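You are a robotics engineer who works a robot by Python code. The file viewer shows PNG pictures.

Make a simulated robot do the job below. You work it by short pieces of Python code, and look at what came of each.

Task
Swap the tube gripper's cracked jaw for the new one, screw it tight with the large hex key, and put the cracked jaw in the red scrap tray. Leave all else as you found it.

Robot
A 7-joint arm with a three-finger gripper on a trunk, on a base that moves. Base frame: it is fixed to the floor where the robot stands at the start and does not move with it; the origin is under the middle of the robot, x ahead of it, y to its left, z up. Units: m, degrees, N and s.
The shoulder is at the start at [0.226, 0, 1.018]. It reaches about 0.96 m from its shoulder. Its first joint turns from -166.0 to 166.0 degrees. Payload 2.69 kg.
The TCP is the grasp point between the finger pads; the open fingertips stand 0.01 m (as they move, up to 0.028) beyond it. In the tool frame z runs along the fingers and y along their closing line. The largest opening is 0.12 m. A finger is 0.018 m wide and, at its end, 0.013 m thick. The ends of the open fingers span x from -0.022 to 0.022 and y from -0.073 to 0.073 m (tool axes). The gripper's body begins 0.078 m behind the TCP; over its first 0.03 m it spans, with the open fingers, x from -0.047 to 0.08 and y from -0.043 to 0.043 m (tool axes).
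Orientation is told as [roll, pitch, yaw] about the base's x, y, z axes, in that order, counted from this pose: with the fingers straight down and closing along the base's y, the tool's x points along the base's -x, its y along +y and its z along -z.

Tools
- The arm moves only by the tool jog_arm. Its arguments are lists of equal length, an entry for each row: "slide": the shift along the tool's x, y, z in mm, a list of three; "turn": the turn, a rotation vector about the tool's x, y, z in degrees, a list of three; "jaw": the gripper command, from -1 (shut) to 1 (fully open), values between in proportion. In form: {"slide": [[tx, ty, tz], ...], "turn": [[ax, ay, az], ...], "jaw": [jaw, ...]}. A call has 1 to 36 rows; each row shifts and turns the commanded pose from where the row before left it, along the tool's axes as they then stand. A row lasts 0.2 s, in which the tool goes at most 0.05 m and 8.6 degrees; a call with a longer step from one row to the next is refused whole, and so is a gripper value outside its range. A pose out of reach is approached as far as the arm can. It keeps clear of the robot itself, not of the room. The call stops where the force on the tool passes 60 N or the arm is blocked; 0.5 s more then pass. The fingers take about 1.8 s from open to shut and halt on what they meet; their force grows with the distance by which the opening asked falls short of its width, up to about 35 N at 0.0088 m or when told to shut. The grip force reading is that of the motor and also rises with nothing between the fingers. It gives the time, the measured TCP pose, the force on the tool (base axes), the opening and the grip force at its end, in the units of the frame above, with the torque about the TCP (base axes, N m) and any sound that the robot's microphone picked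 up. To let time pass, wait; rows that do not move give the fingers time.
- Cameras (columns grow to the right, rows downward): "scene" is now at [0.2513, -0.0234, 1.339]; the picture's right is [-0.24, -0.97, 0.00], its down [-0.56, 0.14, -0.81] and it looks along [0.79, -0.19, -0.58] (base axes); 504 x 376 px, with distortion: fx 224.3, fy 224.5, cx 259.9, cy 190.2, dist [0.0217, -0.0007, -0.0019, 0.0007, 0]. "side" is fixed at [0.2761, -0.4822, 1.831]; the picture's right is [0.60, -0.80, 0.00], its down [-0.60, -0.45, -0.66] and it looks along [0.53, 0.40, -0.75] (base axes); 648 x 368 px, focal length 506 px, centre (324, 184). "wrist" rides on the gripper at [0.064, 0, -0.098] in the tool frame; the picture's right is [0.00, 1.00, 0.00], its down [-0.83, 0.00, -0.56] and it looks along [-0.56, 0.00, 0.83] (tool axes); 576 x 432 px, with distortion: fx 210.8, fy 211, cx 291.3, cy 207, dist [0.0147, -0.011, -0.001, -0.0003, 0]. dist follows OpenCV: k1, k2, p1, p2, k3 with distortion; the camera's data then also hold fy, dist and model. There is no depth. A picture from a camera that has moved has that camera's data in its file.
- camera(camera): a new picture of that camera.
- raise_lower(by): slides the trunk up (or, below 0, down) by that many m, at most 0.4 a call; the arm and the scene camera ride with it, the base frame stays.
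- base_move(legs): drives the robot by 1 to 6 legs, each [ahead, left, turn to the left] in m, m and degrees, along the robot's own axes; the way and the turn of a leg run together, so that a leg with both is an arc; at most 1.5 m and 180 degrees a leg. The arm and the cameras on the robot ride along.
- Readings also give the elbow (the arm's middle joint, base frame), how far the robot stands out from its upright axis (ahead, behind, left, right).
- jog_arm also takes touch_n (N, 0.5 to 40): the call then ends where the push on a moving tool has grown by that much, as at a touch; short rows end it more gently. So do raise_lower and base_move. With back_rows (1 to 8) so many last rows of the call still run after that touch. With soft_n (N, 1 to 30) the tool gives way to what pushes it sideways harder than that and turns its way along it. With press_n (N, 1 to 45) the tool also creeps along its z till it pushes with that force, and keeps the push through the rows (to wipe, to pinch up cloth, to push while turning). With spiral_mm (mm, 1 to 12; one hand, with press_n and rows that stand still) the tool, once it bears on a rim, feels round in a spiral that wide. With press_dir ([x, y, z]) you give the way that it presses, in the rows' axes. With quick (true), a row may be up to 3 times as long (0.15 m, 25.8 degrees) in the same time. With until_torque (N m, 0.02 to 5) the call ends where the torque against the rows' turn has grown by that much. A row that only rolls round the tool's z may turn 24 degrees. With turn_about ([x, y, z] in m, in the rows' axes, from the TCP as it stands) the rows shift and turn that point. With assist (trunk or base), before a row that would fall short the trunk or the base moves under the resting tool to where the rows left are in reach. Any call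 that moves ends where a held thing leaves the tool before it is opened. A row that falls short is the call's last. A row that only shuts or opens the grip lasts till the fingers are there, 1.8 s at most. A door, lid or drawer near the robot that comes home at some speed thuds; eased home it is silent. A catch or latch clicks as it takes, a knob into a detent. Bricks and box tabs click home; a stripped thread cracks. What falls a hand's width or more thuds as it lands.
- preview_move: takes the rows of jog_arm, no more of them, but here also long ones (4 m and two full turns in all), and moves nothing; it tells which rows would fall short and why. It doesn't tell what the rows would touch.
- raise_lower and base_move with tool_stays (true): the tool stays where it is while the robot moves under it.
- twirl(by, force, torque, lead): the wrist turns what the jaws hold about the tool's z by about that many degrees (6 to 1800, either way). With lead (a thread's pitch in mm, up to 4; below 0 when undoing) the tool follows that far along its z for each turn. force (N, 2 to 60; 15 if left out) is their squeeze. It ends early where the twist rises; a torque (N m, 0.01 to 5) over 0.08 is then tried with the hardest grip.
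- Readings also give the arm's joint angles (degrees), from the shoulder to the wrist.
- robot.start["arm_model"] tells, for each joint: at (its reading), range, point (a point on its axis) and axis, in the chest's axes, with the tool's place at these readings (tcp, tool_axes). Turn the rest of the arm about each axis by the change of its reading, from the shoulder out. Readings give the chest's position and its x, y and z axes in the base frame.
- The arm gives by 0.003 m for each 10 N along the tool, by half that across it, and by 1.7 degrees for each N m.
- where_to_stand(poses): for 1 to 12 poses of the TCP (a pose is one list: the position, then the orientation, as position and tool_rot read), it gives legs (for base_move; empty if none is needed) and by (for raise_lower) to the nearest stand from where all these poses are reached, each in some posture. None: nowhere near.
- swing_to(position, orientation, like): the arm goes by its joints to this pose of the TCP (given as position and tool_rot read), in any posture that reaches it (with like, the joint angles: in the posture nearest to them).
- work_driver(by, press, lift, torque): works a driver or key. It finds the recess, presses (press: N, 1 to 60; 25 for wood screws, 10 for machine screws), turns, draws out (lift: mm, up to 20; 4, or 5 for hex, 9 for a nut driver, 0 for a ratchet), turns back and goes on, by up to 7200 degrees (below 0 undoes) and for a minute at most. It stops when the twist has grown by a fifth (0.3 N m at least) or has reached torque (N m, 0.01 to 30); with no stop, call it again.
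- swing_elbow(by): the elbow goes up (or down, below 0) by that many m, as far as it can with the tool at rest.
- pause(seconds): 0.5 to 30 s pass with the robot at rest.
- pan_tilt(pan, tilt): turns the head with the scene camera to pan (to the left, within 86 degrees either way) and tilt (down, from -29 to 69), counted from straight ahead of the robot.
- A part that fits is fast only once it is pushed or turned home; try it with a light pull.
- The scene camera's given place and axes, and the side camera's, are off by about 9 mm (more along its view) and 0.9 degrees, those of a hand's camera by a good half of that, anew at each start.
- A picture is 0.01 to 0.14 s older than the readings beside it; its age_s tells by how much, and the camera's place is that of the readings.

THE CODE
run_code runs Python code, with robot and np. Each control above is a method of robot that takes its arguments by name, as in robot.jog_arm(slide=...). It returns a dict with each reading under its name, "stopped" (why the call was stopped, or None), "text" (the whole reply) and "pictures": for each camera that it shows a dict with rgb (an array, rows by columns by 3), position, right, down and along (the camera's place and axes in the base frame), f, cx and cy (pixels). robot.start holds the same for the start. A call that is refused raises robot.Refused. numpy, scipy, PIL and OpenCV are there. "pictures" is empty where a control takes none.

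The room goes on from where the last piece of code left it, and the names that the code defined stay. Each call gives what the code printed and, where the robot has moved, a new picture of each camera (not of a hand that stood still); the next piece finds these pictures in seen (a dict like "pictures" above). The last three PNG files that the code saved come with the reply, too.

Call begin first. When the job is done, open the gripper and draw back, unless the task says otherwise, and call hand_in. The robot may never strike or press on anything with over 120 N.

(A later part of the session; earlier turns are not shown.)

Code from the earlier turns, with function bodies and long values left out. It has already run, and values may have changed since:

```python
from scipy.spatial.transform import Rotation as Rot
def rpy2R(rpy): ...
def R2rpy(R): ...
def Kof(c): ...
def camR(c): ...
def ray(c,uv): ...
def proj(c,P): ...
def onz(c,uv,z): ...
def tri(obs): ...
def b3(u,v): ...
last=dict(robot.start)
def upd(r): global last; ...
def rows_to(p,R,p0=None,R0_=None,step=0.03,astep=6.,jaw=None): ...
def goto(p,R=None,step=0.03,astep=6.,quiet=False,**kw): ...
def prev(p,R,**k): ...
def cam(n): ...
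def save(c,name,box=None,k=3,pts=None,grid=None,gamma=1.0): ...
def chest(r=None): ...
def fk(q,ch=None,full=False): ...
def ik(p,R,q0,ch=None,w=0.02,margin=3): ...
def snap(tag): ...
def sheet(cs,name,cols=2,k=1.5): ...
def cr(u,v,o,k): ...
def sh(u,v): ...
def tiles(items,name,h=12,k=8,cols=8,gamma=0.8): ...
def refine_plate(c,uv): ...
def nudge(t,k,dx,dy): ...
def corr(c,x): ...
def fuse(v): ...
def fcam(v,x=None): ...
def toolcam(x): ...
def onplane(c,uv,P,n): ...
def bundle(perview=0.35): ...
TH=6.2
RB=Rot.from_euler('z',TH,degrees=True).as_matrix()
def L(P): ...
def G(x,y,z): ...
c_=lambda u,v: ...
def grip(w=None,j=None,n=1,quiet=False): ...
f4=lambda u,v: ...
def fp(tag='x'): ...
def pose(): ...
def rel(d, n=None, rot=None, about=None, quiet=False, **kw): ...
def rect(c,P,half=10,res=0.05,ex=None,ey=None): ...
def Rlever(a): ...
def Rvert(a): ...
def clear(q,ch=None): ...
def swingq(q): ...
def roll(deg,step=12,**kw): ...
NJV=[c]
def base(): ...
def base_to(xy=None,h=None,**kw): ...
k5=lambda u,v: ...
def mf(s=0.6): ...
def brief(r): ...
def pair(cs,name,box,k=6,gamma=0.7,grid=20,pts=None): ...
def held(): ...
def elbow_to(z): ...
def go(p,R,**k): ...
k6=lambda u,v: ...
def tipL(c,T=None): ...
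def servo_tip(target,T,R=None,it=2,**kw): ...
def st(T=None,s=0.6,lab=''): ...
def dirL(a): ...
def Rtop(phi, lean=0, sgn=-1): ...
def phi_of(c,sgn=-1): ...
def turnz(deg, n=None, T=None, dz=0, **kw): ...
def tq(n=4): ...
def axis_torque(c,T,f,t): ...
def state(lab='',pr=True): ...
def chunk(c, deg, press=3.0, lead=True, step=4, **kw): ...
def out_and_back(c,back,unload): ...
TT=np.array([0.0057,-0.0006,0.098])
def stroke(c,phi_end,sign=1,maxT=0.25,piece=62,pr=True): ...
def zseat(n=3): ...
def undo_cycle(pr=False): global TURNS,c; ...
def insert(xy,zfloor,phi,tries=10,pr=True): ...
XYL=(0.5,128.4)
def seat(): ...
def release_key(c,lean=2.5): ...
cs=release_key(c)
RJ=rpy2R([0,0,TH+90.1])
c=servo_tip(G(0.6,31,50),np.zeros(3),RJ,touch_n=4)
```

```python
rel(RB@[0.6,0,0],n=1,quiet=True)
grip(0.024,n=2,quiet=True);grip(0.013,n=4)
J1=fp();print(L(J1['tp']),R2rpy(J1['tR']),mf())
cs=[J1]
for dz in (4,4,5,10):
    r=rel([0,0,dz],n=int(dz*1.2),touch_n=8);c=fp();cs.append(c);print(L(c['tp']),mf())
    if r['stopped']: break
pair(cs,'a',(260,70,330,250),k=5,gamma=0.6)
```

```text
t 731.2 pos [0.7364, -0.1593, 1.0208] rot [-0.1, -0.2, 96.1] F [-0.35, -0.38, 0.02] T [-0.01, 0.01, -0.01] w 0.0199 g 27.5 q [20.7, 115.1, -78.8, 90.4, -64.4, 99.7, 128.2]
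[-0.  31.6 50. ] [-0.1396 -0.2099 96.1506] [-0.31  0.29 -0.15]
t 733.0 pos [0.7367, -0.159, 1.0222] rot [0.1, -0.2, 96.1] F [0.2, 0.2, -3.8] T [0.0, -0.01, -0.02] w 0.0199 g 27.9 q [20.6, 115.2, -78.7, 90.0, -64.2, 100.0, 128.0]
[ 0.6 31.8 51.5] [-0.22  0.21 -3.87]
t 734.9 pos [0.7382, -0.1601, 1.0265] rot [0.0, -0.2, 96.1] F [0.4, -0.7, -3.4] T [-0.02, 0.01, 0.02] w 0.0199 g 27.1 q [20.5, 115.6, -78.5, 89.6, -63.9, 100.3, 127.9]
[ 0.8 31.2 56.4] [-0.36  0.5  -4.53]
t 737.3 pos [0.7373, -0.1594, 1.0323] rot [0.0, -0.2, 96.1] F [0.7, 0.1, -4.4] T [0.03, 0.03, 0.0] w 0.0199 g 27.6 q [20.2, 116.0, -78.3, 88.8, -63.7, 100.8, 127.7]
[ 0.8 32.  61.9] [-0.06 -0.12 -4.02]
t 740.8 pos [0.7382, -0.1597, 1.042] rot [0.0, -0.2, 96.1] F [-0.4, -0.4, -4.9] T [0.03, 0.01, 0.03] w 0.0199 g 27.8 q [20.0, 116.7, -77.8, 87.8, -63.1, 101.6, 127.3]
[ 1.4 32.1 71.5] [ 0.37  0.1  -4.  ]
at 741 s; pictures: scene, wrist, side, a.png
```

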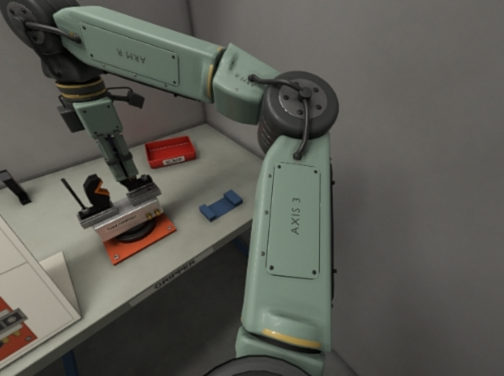

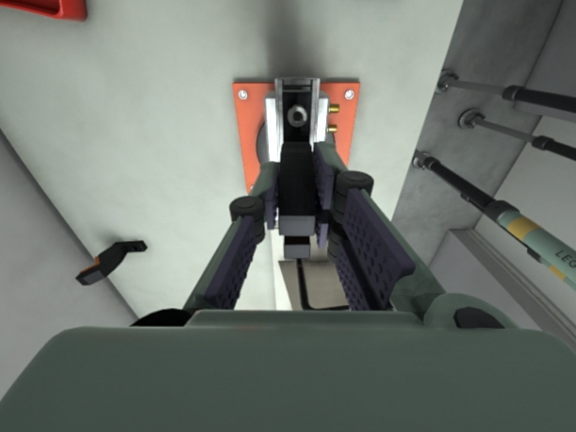

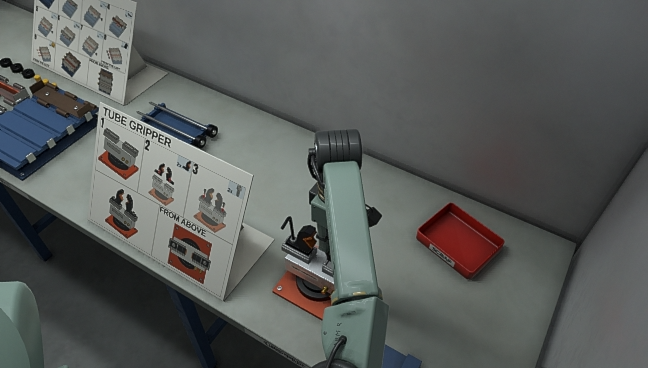

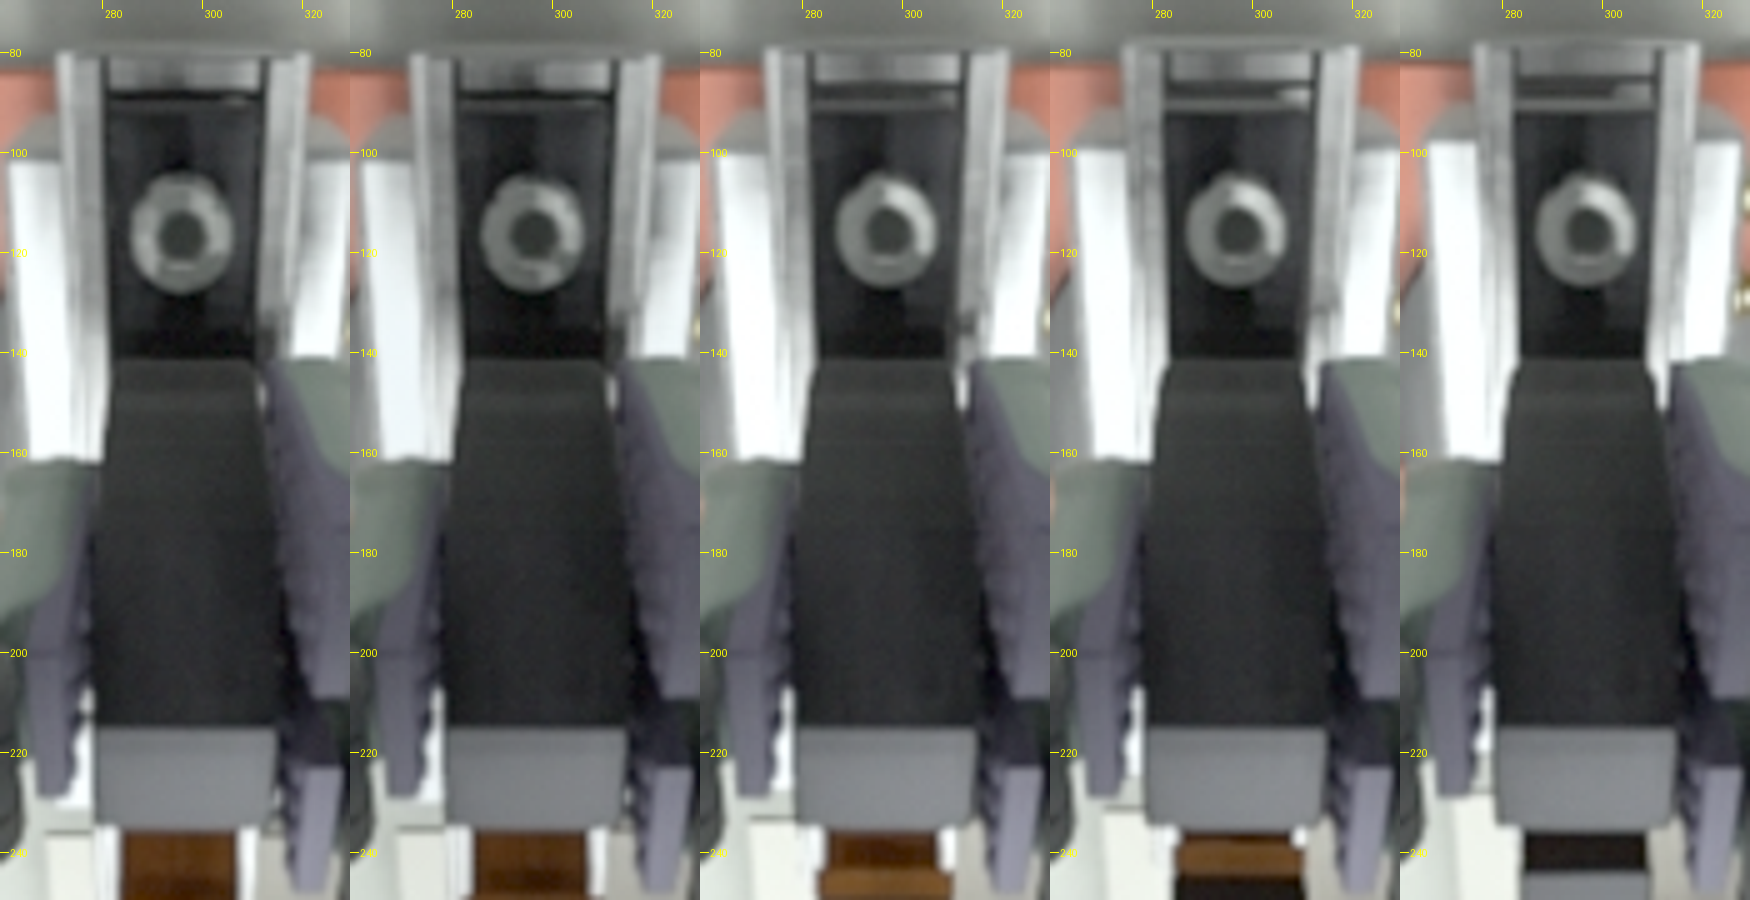

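```python
JSEAT=(J1['tp'].copy(),J1['tR'].copy())
rel([0,0,15],n=4,quiet=True)
go(G(30,-110,86),RJ,quiet=True)
go(G(50,-115,-20),RJ,quiet=True)
sc=cam('scene');uv=proj(sc,G(50,-125,-70))[0];save(sc,'a',box=(uv[0]-70,uv[1]-60,uv[0]+50,uv[1]+40),k=9,gamma=0.7)
rel([0,0,-18],n=6,touch_n=3,quiet=True)
r=rel([0,0,-22],n=24,touch_n=4)
c=fp();print(L(c['tp']),mf());save(c,'b',box=(250,70,340,170),k=8,gamma=0.6,grid=20)
```

```text
t 753.9 pos [0.8005, -0.2987, 0.9199] rot [0.0, 0.2, 96.6] F [0.6, -1.2, -2.6] T [0.03, -0.02, -0.02] w 0.0199 g 27.4 q [24.3, 104.8, -87.4, 78.2, -76.3, 95.5, 108.1]
   | stopped in row 19: the force on the tool changed by as much as was asked; the commanded pose now lies on the row's line, as far along as the tool got
[  49.4 -114.1  -50.9] [-0.3   0.46 -2.38]
at 755 s; pictures: scene, wrist, side, a.png, b.png
```

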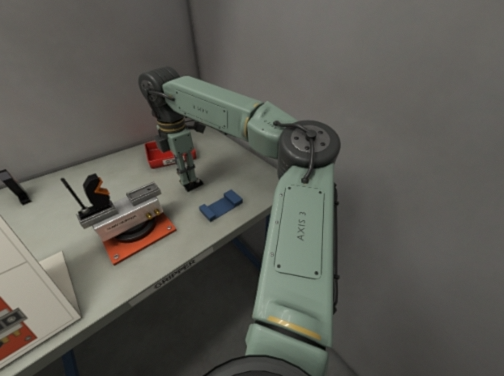

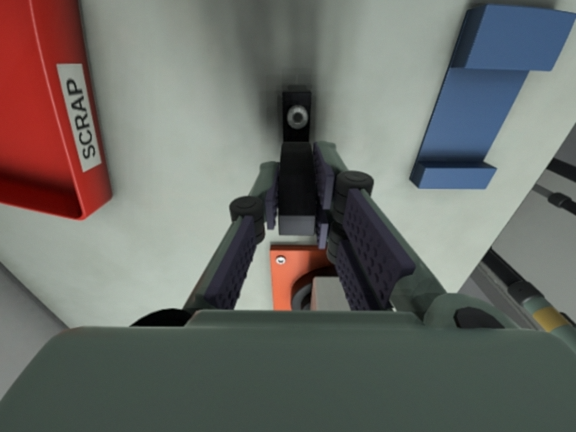

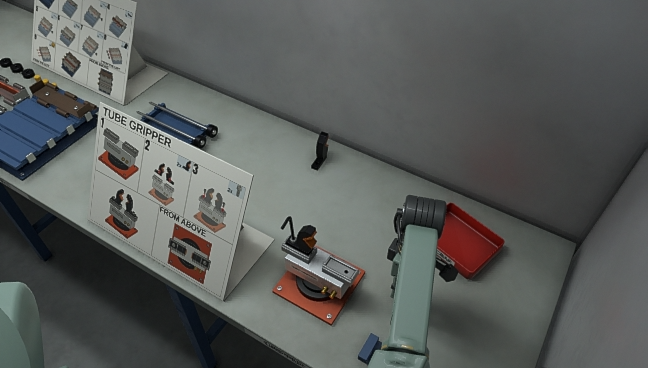

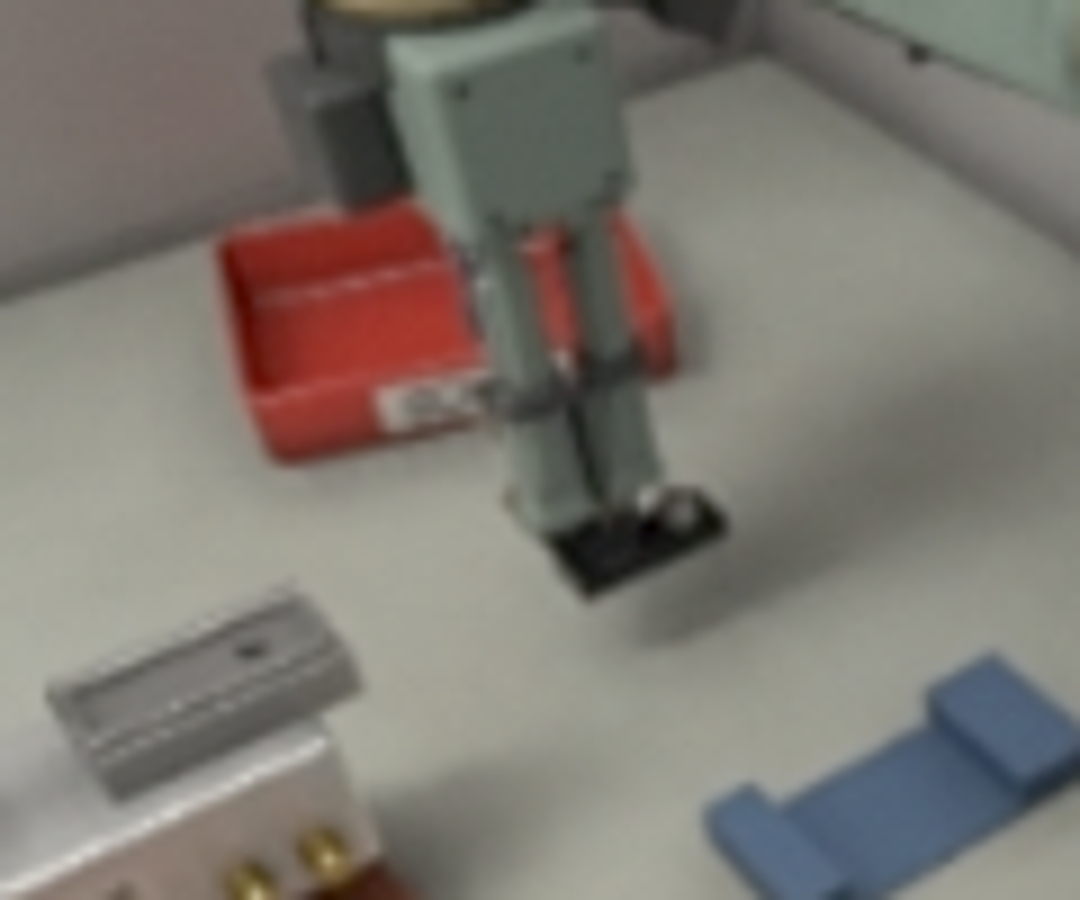

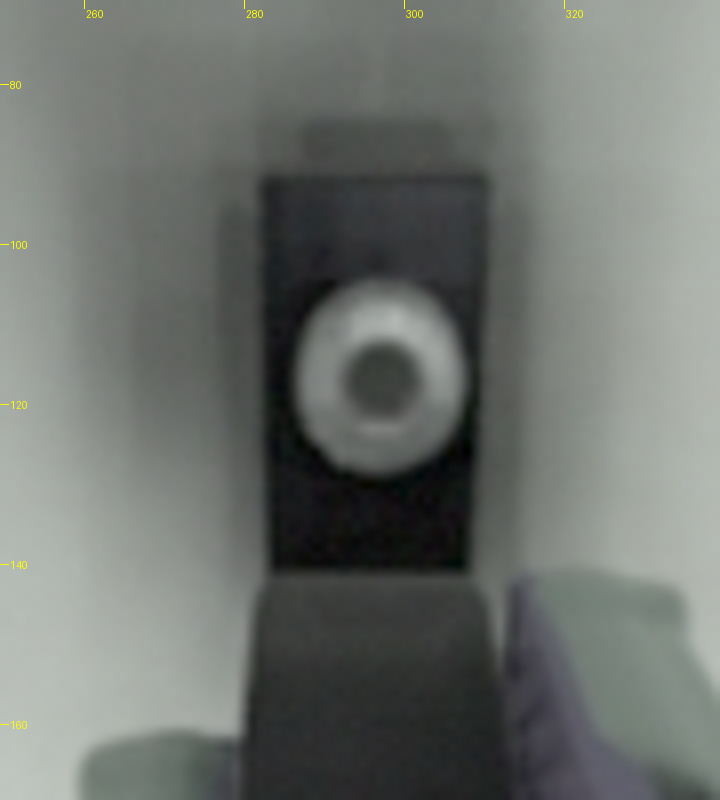

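```python
for i in range(5):
    rel([0,0,-0.6],n=1,quiet=True);f=mf();print(f)
    if f[2]>-0.3: break
JDOWN=fp();print(L(JDOWN['tp']))
grip(0.028,n=3,quiet=True);grip(0.045,n=2,quiet=True);mf(1.0)
OJ=[fp()]
rel([0,0,55],n=8,quiet=True);OJ.append(fp())
go(G(30,-90,60),RJ,quiet=True)
grip(0.08,n=2,quiet=True)
go(G(0.6,0,50),RJ,quiet=True);E1=fp()
go(G(0.6,31,50),RJ,quiet=True);E2=fp()
pair([OJ[0],OJ[1]],'a',(250,70,340,250),k=6,gamma=0.6)
pair([E1,E2],'b',(250,70,340,250),k=8,gamma=0.9)
```

```text
[-0.4  -0.09 -2.74]
[-0.36 -0.26 -0.61]
[ 0.01 -0.18  0.18]
[  49.4 -113.8  -51.2]
at 768 s; pictures: scene, wrist, side, a.png, b.png
```

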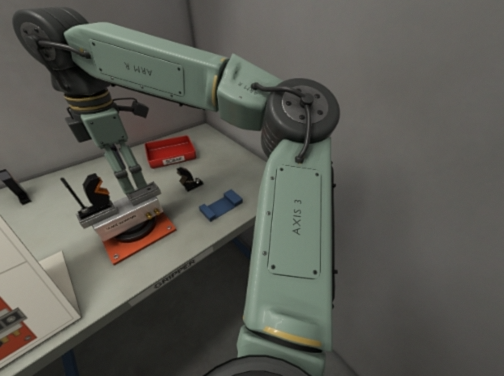

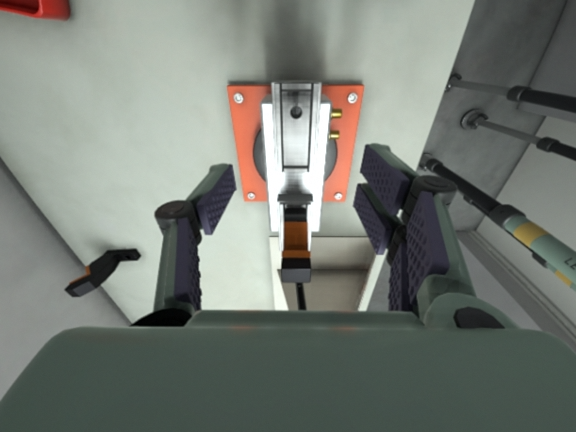

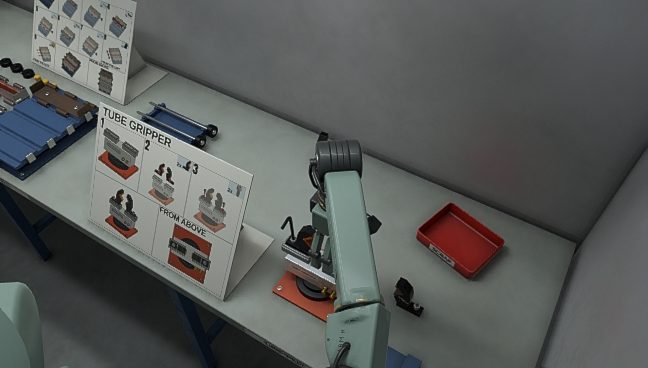

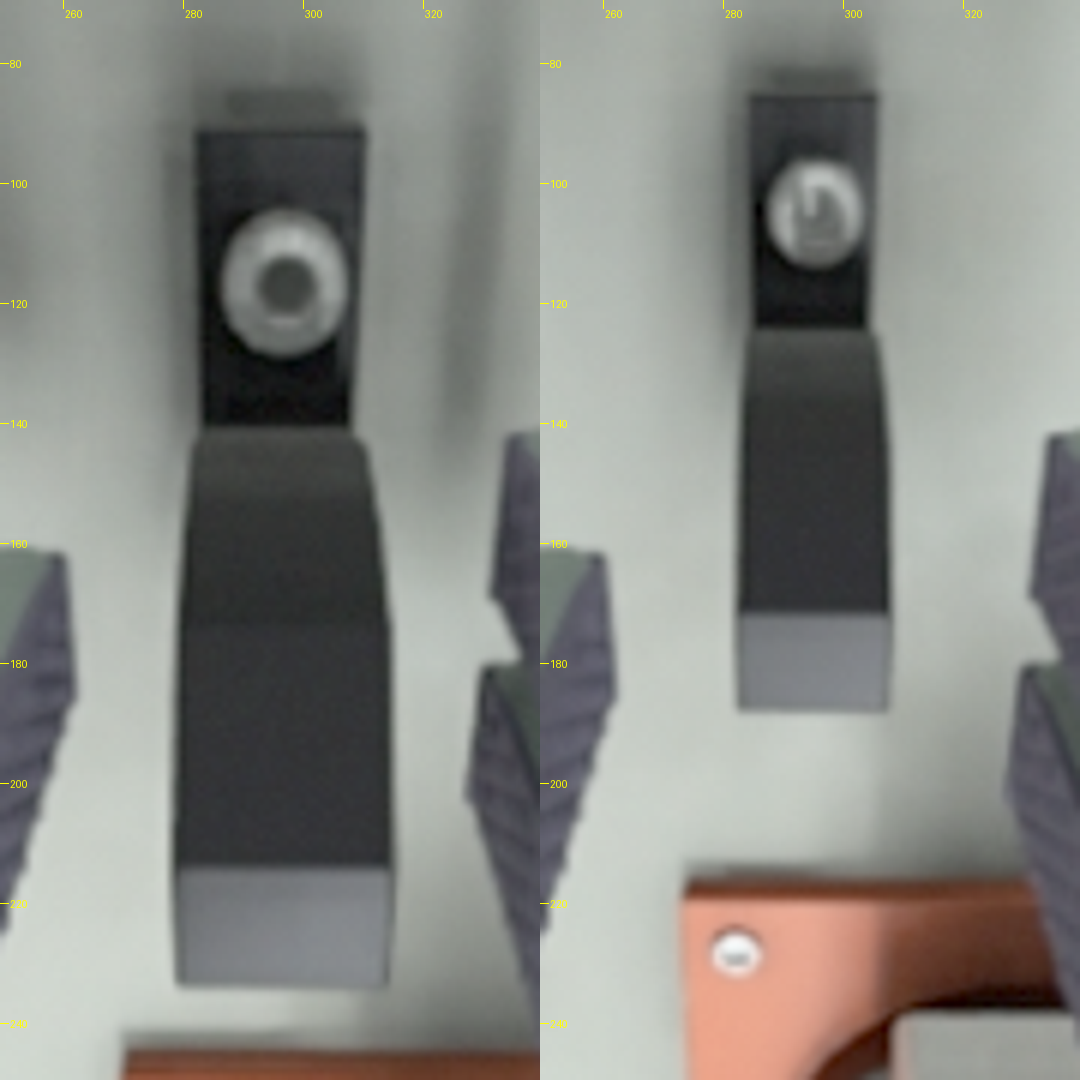

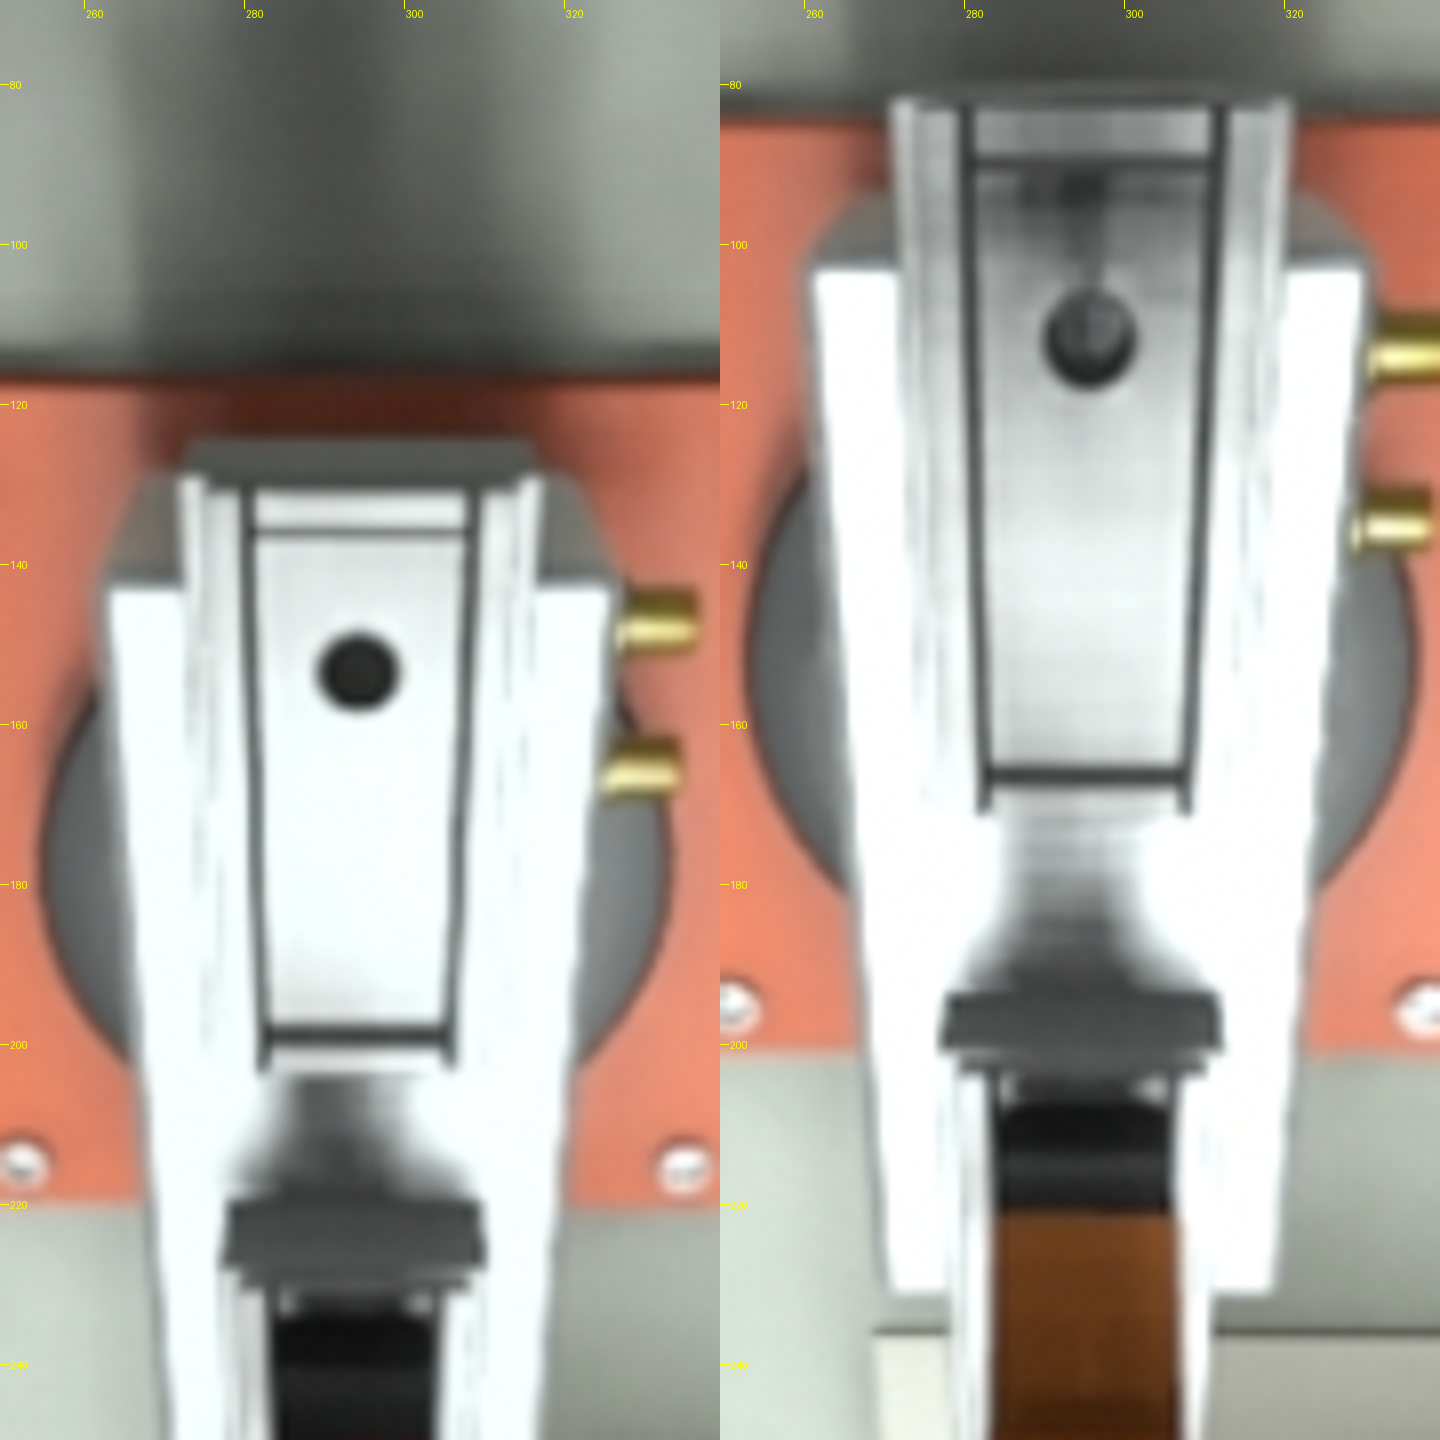

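```python
k8=lambda u,v:cr(u%720,v,(250,70),8)
print('hole',L(tri([(E1,k8(359,672)),(E2,k8(1090,340))])[0]),L(onz(E1,k8(359,672),G(0,0,-18.5)[2])),L(onz(E2,k8(1090,340),G(0,0,-18.5)[2])))
k5=lambda u,v:cr(u,v,(130,100),5)
n0=NJV[0]
pa=onz(n0,k5(472,54),0.851);pb=onz(n0,k5(608,66),0.851);ph=onz(n0,k5(572,102),0.861)
print(pa,pb,ph,np.degrees(np.arctan2(*(pa-pb)[1::-1])))
NJ=ph.copy()
def seg_d(a,b,p):
    t=np.clip((p-a)@(b-a)/((b-a)@(b-a)),0,1);return np.linalg.norm(a+t*(b-a)-p)
OBST={'key':G(-5,128,88),'keytip':G(-39,125,86),'card':np.array([0.7156,0.0248,1.117]),'jawL':G(0,85,63)}
def arm_clear(q,ch=None):
    p,R,pts=fk(q,ch,full=True);o={}
    for n,P in OBST.items():
        o[n]=round(float(min(seg_d(pts[1],pts[3],P)-.06,np.linalg.norm(pts[3]-P)-.08,seg_d(pts[3],pts[5],P)-.055,np.linalg.norm(pts[5]-P)-.07)),3)
    return o,pts[3].round(3)
tp=NJ+np.array([0.031,0.003,0]);tp[2]=0.92
for bx,by,h in [(0.2,-0.15,0),(0.22,-0.22,0),(0.22,-0.25,10),(0.2,-0.2,10)]:
    Rb=Rot.from_euler('z',h,degrees=True).as_matrix();ch=(np.array([bx,by,1.03])+Rb@[0.125,0,0],Rb)
    print((bx,by,h),'local',L([bx,by,0])[:2])
    for q3 in (-90,-120,-140):
        q,e1,e2=ik(tp,[0,0,5],[10,115,q3,45,-50,80,-140],ch);print('   ',q.round(0),round(e1,1),arm_clear(q,ch))
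```

```text
hole [  0.8   0.3 -17.3] [  0.7   0.7 -18.5] [  0.8   0.5 -18.5]
[1.052  0.0981 0.851 ] [0.9977 0.0863 0.851 ] [1.0093 0.0983 0.861 ] 12.230157708820988
(0.2, -0.15, 0) local [-532.4   99.2]
    [   3.  110. -108.   53.  -63.   89. -139.] 0.0 ({'key': 0.04, 'keytip': 0.03, 'card': 0.092, 'jawL': 0.039}, array([ 0.768, -0.136,  1.145]))
    [   1.  116. -120.   53.  -52.   84. -142.] 0.0 ({'key': 0.049, 'keytip': 0.038, 'card': 0.084, 'jawL': 0.057}, array([ 0.758, -0.124,  1.169]))
    [  -2.  119. -129.   53.  -44.   82. -145.] 0.0 ({'key': 0.055, 'keytip': 0.043, 'card': 0.077, 'jawL': 0.068}, array([ 0.751, -0.114,  1.183]))
(0.22, -0.22, 0) local [-520.    27.5]
    [  -6.  109. -108.   47.  -64.   90. -135.] 0.0 ({'key': 0.054, 'keytip': 0.053, 'card': 0.112, 'jawL': 0.043}, array([ 0.784, -0.153,  1.138]))
    [  -8.  114. -121.   47.  -52.   86. -138.] 0.0 ({'key': 0.058, 'keytip': 0.055, 'card': 0.104, 'jawL': 0.054}, array([ 0.774, -0.144,  1.159]))
    [ -10.  117. -129.   47.  -44.   84. -140.] 0.0 ({'key': 0.061, 'keytip': 0.056, 'card': 0.097, 'jawL': 0.061}, array([ 0.767, -0.135,  1.171]))
(0.22, -0.25, 10) local [-523.3   -2.4]
    [   5.  110. -109.   48.  -63.   90. -136.] 0.0 ({'key': 0.052, 'keytip': 0.05, 'card': 0.108, 'jawL': 0.042}, array([ 0.781, -0.15 ,  1.139]))
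    [   3.  114. -122.   48.  -51.   86. -139.] 0.0 ({'key': 0.057, 'keytip': 0.052, 'card': 0.1, 'jawL': 0.055}, array([ 0.771, -0.14 ,  1.161]))
    [   1.  117. -131.   48.  -43.   83. -141.] 0.0 ({'key': 0.06, 'keytip': 0.054, 'card': 0.093, 'jawL': 0.063}, array([ 0.764, -0.131,  1.174]))
(0.2, -0.2, 10) local [-537.8   49.5]
    [  11.  110. -109.   49.  -63.   90. -140.] 0.0 ({'key': 0.036, 'keytip': 0.029, 'card': 0.086, 'jawL': 0.036}, array([ 0.764, -0.132,  1.142]))
    [   8.  115. -121.   49.  -51.   85. -143.] 0.0 ({'key': 0.045, 'keytip': 0.036, 'card': 0.078, 'jawL': 0.054}, array([ 0.755, -0.121,  1.164]))
    [   6.  118. -130.   49.  -43.   82. -145.] 0.0 ({'key': 0.05, 'keytip': 0.041, 'card': 0.072, 'jawL': 0.065}, array([ 0.748, -0.111,  1.178]))
at 768 s; pictures: none, as the robot has not moved
```

```python
grip(0.045,n=2,quiet=True)
rel([0,0,40],quiet=True)
go(G(90,-60,90),[0,0,TH+120],quiet=True)
brief(roll(-200));print(last['elbow'])
r=base_to([0.13,-0.13],tool_stays=True)
if not r['stopped']: r=base_to(h=-5,tool_stays=True)
if not r['stopped']: r=base_to([0.22,-0.22],tool_stays=True)
print(arm_clear(last['joint angles']))
```

```text
t 777.5 pos [0.8354, -0.2409, 1.062] rot [-0.1, 0.0, -34.1] F [0.4, 0.5, 0.4] T [-0.02, 0.0, 0.02] w 0.0448 g 0.0 q [7.1, 109.7, -74.7, 55.0, -81.7, 113.5, -123.8]
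[0.5167, -0.3318, 1.1507]
t 780.8 pos [0.8352, -0.2414, 1.0608] rot [-0.1, -0.1, -34.2] F [0.1, 0.9, -0.2] T [-0.03, 0.03, 0.0] w 0.0448 g 0.1 q [14.7, 107.8, -66.7, 85.1, -72.7, 113.8, -98.3]
  base [0.1333, -0.1303, -30.0] [0.711, 0.306, 0.306, 0.306] tcpL [ 89.3 -60.2  90.1] elbL [-176.5 -249.5  177.3]
t 784.9 pos [0.8343, -0.2386, 1.061] rot [-0.1, 0.1, -34.0] F [-0.2, 0.2, -0.1] T [-0.01, -0.01, -0.01] w 0.0448 g 0.2 q [52.3, 105.6, -63.4, 89.7, -72.7, 115.8, -105.8]
  base [0.1297, -0.1273, -5.1] [0.762, 0.306, 0.306, 0.321] tcpL [ 88.7 -57.4  90.3] elbL [-194.2 -207.5  158. ]
t 787.9 pos [0.8332, -0.24, 1.0614] rot [-0.1, 0.1, -33.9] F [0.3, -0.6, 0.0] T [0.04, 0.03, 0.01] w 0.0448 g 0.0 q [53.4, 108.2, -58.7, 108.7, -60.7, 111.7, -84.8]
  base [0.2202, -0.2229, -5.1] [0.66, 0.306, 0.306, 0.321] tcpL [ 87.4 -58.6  90.7] elbL [-125.9 -309.1  177.7]
({'key': 0.247, 'keytip': 0.236, 'card': 0.271, 'jawL': 0.243}, array([ 0.649, -0.512,  1.149]))
at 788 s; pictures: scene, wrist, side
```

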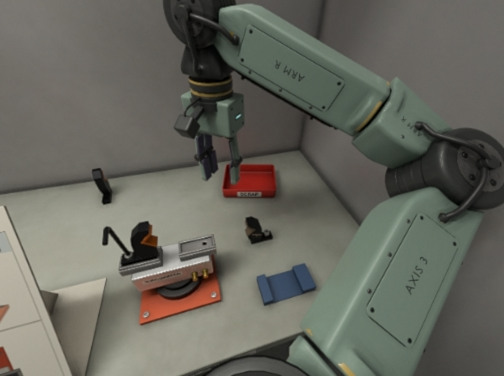

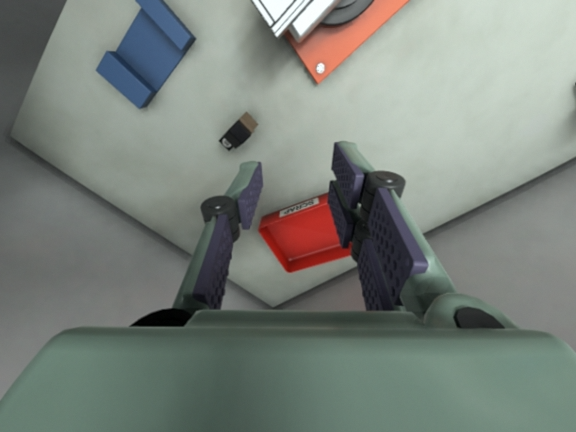

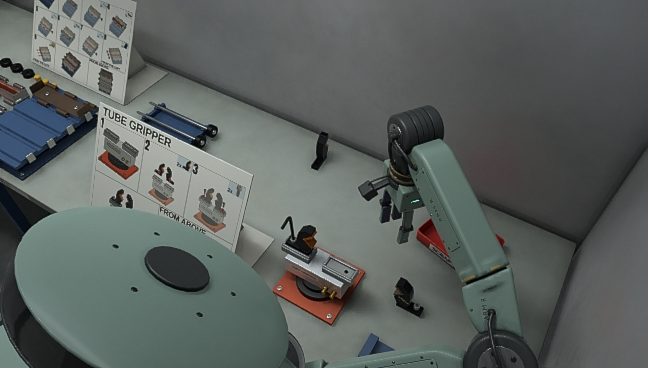

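```python
def rep(): print('   ',arm_clear(last['joint angles']),'elbL',L(last['elbow']),'q',np.round(last['joint angles']))
go([0.90,-0.14,1.05],[0,0,-20],quiet=True);rep()
elbow_to(1.19);rep()
go([0.97,0.0,1.02],[0,0,0],quiet=True);rep()
go([1.015,0.09,0.995],[0,0,10],quiet=True);rep()
N1=fp();save(N1,'a',box=(240,90,360,250),k=8,grid=20,gamma=0.55)
```

```text
({'key': 0.224, 'keytip': 0.216, 'card': 0.228, 'jawL': 0.215}, array([ 0.72 , -0.429,  1.165])) elbL [ -45.1 -230.9  195.1] q [ 35. 112. -69.  96. -65. 107. -96.]
elbow [0.7007, -0.4265, 1.191] [37.3, 117.6, -73.3, 95.7, -60.4, 102.0, -99.4] None
    ({'key': 0.228, 'keytip': 0.22, 'card': 0.228, 'jawL': 0.221}, array([ 0.702, -0.428,  1.195])) elbL [ -64.5 -229.7  220.3] q [ 37. 118. -73.  96. -60. 102. -99.]
    ({'key': 0.165, 'keytip': 0.151, 'card': 0.194, 'jawL': 0.138}, array([ 0.775, -0.292,  1.163])) elbL [  23.  -104.7  189.4] q [  10.  113.  -83.   72.  -69.  103. -118.]
    ({'key': 0.062, 'keytip': 0.065, 'card': 0.122, 'jawL': 0.05}, array([ 0.78 , -0.166,  1.138])) elbL [ 40.8  20.8 167.4] q [ -12.  109.  -90.   44.  -76.  104. -137.]
at 797 s; pictures: scene, wrist, side, a.png
```

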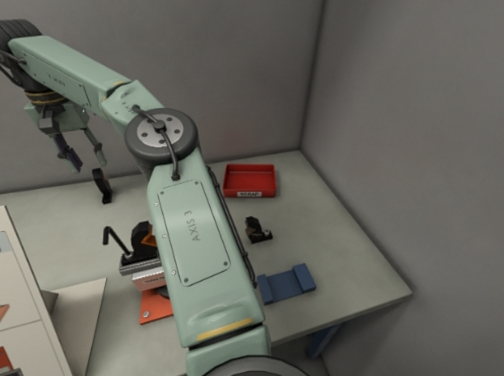

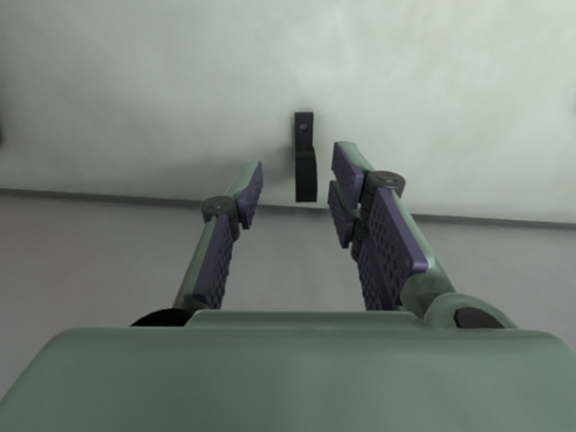

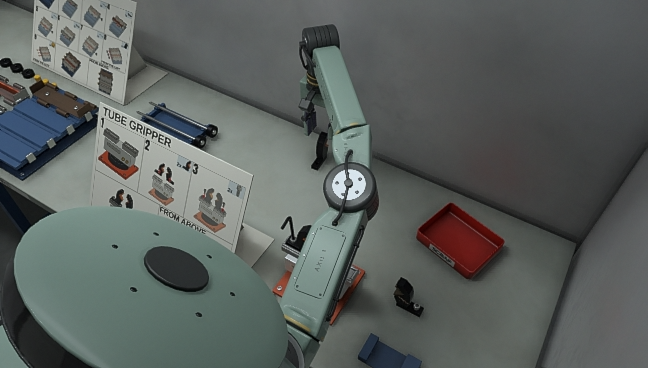

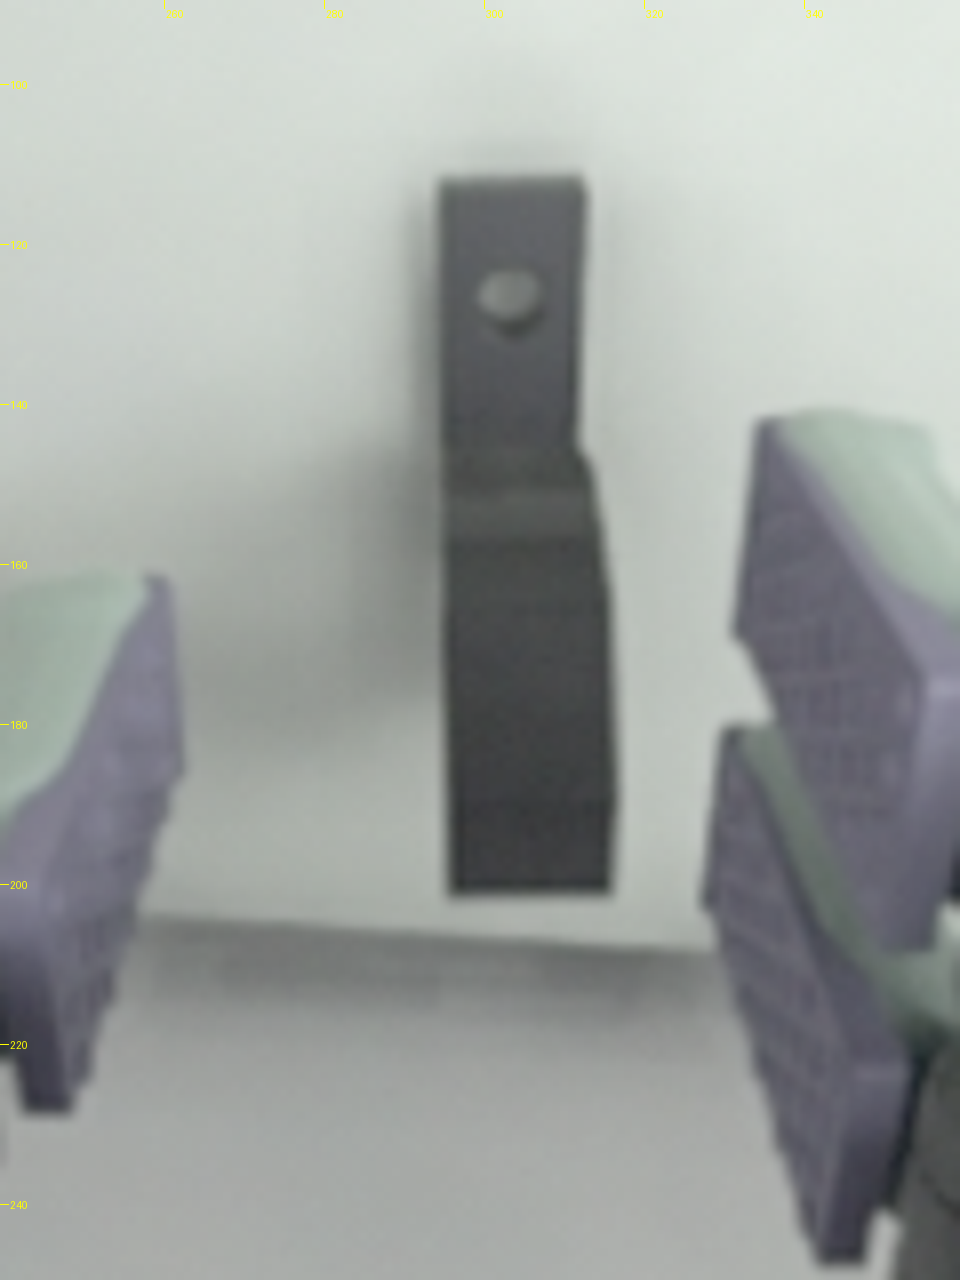

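```python
k8=lambda u,v:cr(u,v,(240,90),8)
e1=onz(N1,k8(439,180),0.861);e2=onz(N1,k8(586,180),0.861);hh=onz(N1,k8(512,303),0.861);t1=onz(N1,k8(448,897),0.933);t2=onz(N1,k8(612,897),0.933)
print(e1,e2,hh,t1,t2)
d=(t1+t2-e1-e2)/2;ny=np.degrees(np.arctan2(d[1],d[0]));print(ny,np.linalg.norm(d[:2]),'wall',L(onz(N1,k8(400,930),0.851)))
u=np.array([np.cos(np.radians(ny)),np.sin(np.radians(ny)),0])
# same measure on the old jaw while held
k6=lambda u,v:cr(u,v,(250,70),6)
o=OJ[0];oe=(onz(o,k6(195,130),0.861)+onz(o,k6(366,130),0.861))/2;ot=(onz(o,k6(177,985),0.933)+onz(o,k6(390,988),0.933))/2
print('old in tool',o['tR'].T@(oe-o['tp'])*1000,o['tR'].T@(ot-o['tp'])*1000)
xe=(o['tR'].T@(oe-o['tp']))[0]
gpn=(e1+e2)/2+u*xe;gpn[2]=G(0,0,-51.0)[2];print(gpn)
elbow_to(1.175);rep()
go(gpn+[0,0,0.045],[0,0,ny],quiet=True);rep()
elbow_to(1.175);rep()
r=go(gpn,[0,0,ny],step=0.005,touch_n=3);rep()
N2=fp();pair([OJ[0],N2],'a',(250,70,340,250),k=7,gamma=0.6)
```

```text
[0.9956 0.0857 0.861 ] [0.9923 0.1044 0.861 ] [1.0088 0.0981 0.861 ] [1.0585 0.0984 0.933 ] [1.0551 0.117  0.933 ]
11.400079570446696 0.06412762828345829 wall [ 406.7  250.3 -119.7]
old in tool [45.3194 -0.0815 58.7331] [-17.7559   0.244  -13.5026]
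[1.0384 0.104  0.9197]
elbow [0.7643, -0.1626, 1.1794] [-13.1, 117.4, -110.7, 45.2, -56.7, 96.1, -140.0] None
    ({'key': 0.077, 'keytip': 0.075, 'card': 0.121, 'jawL': 0.074}, array([ 0.765, -0.162,  1.174])) elbL [ 27.3  25.8 208.7] q [ -13.  117. -111.   45.  -57.   96. -140.]
    ({'key': 0.038, 'keytip': 0.044, 'card': 0.088, 'jawL': 0.039}, array([ 0.77 , -0.132,  1.143])) elbL [ 34.8  56.3 176.8] q [ -18.  112. -112.   36.  -60.   96. -145.]
elbow [0.7501, -0.1139, 1.1676] [-23.2, 118.6, -138.4, 35.4, -35.8, 90.3, -150.5] None
    ({'key': 0.044, 'keytip': 0.046, 'card': 0.074, 'jawL': 0.056}, array([ 0.751, -0.116,  1.167])) elbL [ 18.4  75.7 196.9] q [ -23.  119. -138.   35.  -36.   90. -150.]
t 802.4 pos [1.0396, 0.1054, 0.9208] rot [0.2, 0.1, 11.3] F [0.3, 0.5, -1.0] T [0.0, 0.01, 0.02] w 0.0448 g 0.0 q [-17.7, 113.4, -123.1, 41.2, -50.0, 88.2, -145.2]
    ({'key': 0.042, 'keytip': 0.046, 'card': 0.092, 'jawL': 0.041}, array([ 0.77 , -0.136,  1.144])) elbL [ 31.9  52.6 175.7] q [ -18.  113. -123.   41.  -50.   88. -145.]
at 802 s; pictures: scene, wrist, side, a.png
```

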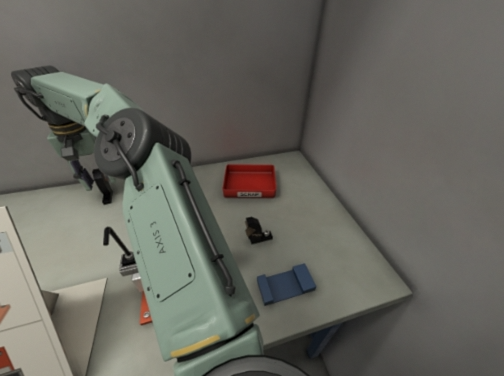

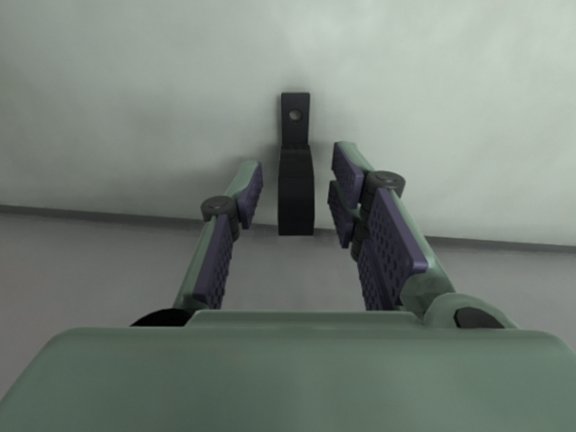

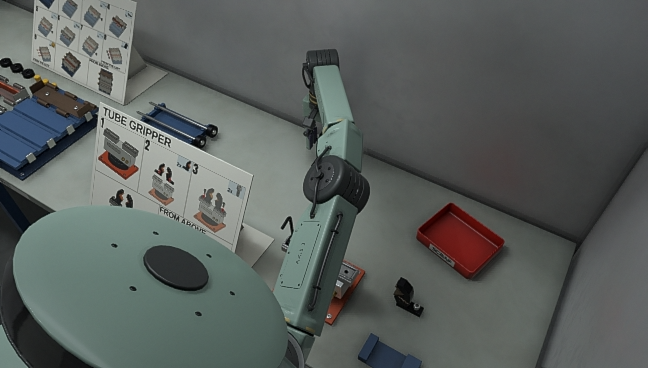

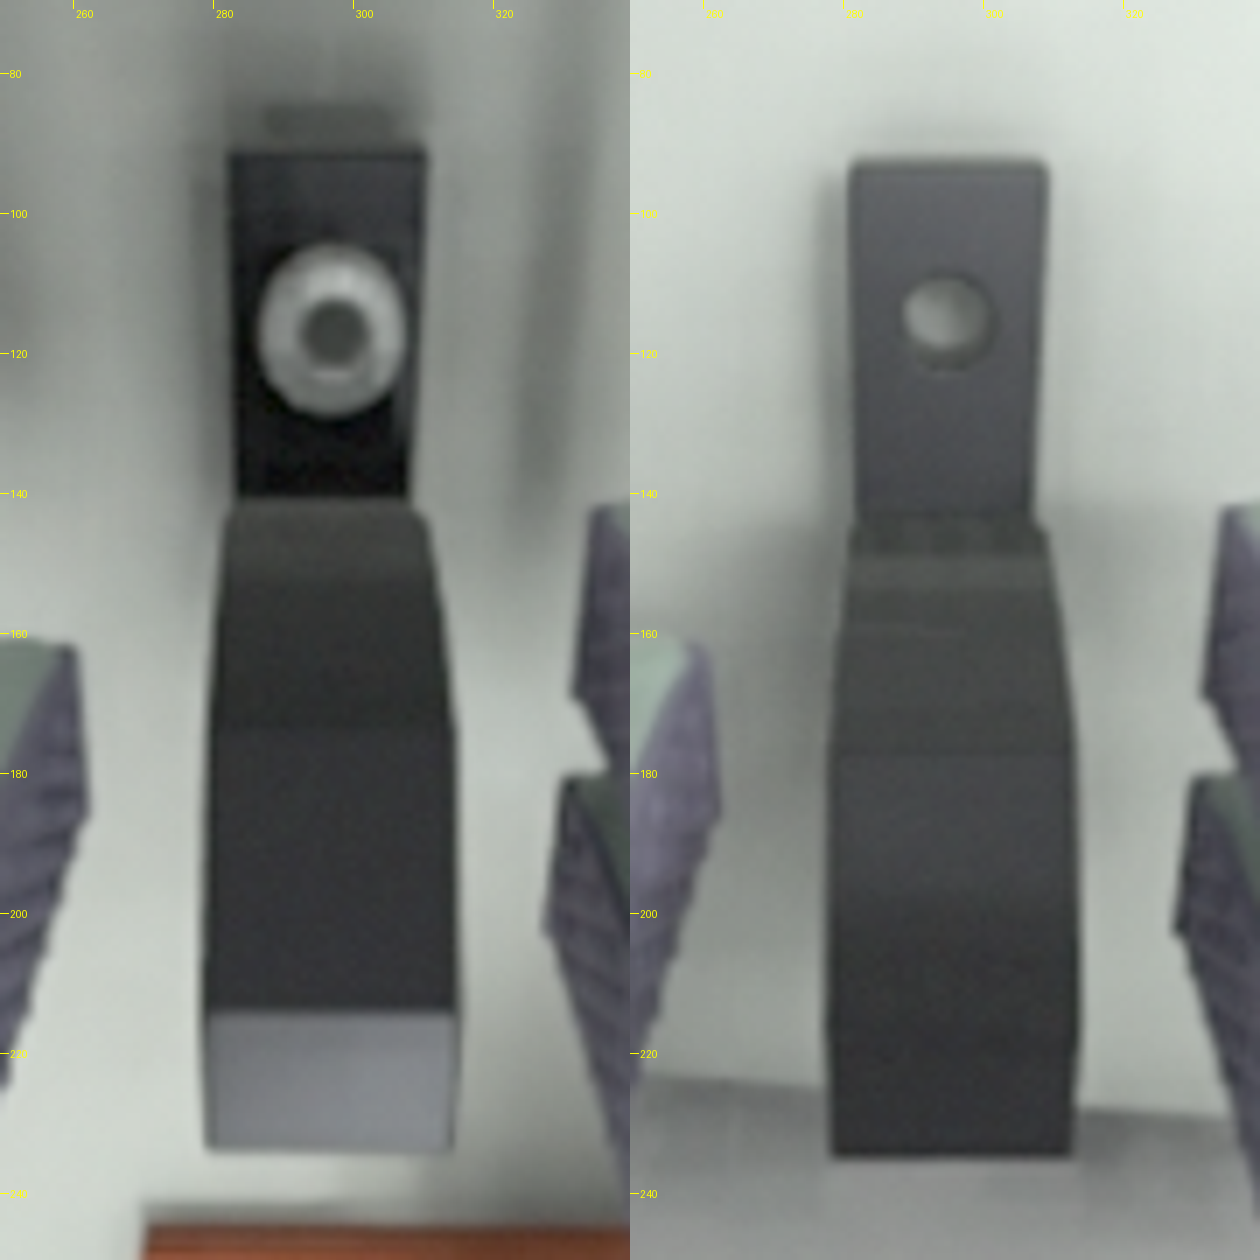

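```python
grip(0.026,n=2,quiet=True);grip(0.012,n=4)
N3=fp()
r=rel([0,0,30],n=8);print(mf());rep()
go([0.98,0.02,0.965],[0,0,0],quiet=True);rep()
go([0.90,-0.14,0.975],[0,0,-20],quiet=True);rep()
N4=fp();pair([N3,N4],'a',(250,70,340,250),k=7,gamma=0.6)
```

```text
t 804.5 pos [1.0386, 0.1047, 0.9184] rot [0.2, 0.1, 11.3] F [-0.27, -0.54, -0.02] T [-0.02, -0.01, 0.0] w 0.0201 g 34.7 q [-17.6, 113.3, -123.1, 41.3, -50.0, 88.0, -145.1]
t 806.6 pos [1.0388, 0.1047, 0.9497] rot [0.2, 0.1, 11.3] F [1.0, 0.1, -3.8] T [0.03, 0.0, -0.01] w 0.0201 g 34.8 q [-18.3, 113.0, -117.3, 37.1, -54.7, 93.2, -145.6]
[ 0.14 -0.34 -4.46]
    ({'key': 0.04, 'keytip': 0.046, 'card': 0.089, 'jawL': 0.041}, array([ 0.767, -0.134,  1.145])) elbL [ 34.   55.2 173.7] q [ -18.  113. -117.   37.  -55.   93. -145.]
    ({'key': 0.15, 'keytip': 0.143, 'card': 0.176, 'jawL': 0.131}, array([ 0.772, -0.274,  1.172])) elbL [ 23.2 -86.5 199.6] q [   7.  116.  -96.   72.  -64.   92. -121.]
    ({'key': 0.175, 'keytip': 0.2, 'card': 0.193, 'jawL': 0.175}, array([ 0.712, -0.445,  1.155])) elbL [ -55.2 -249.4  184. ] q [ 38. 111. -77. 103. -67.  97. -96.]
at 813 s; pictures: scene, wrist, side, a.png
```

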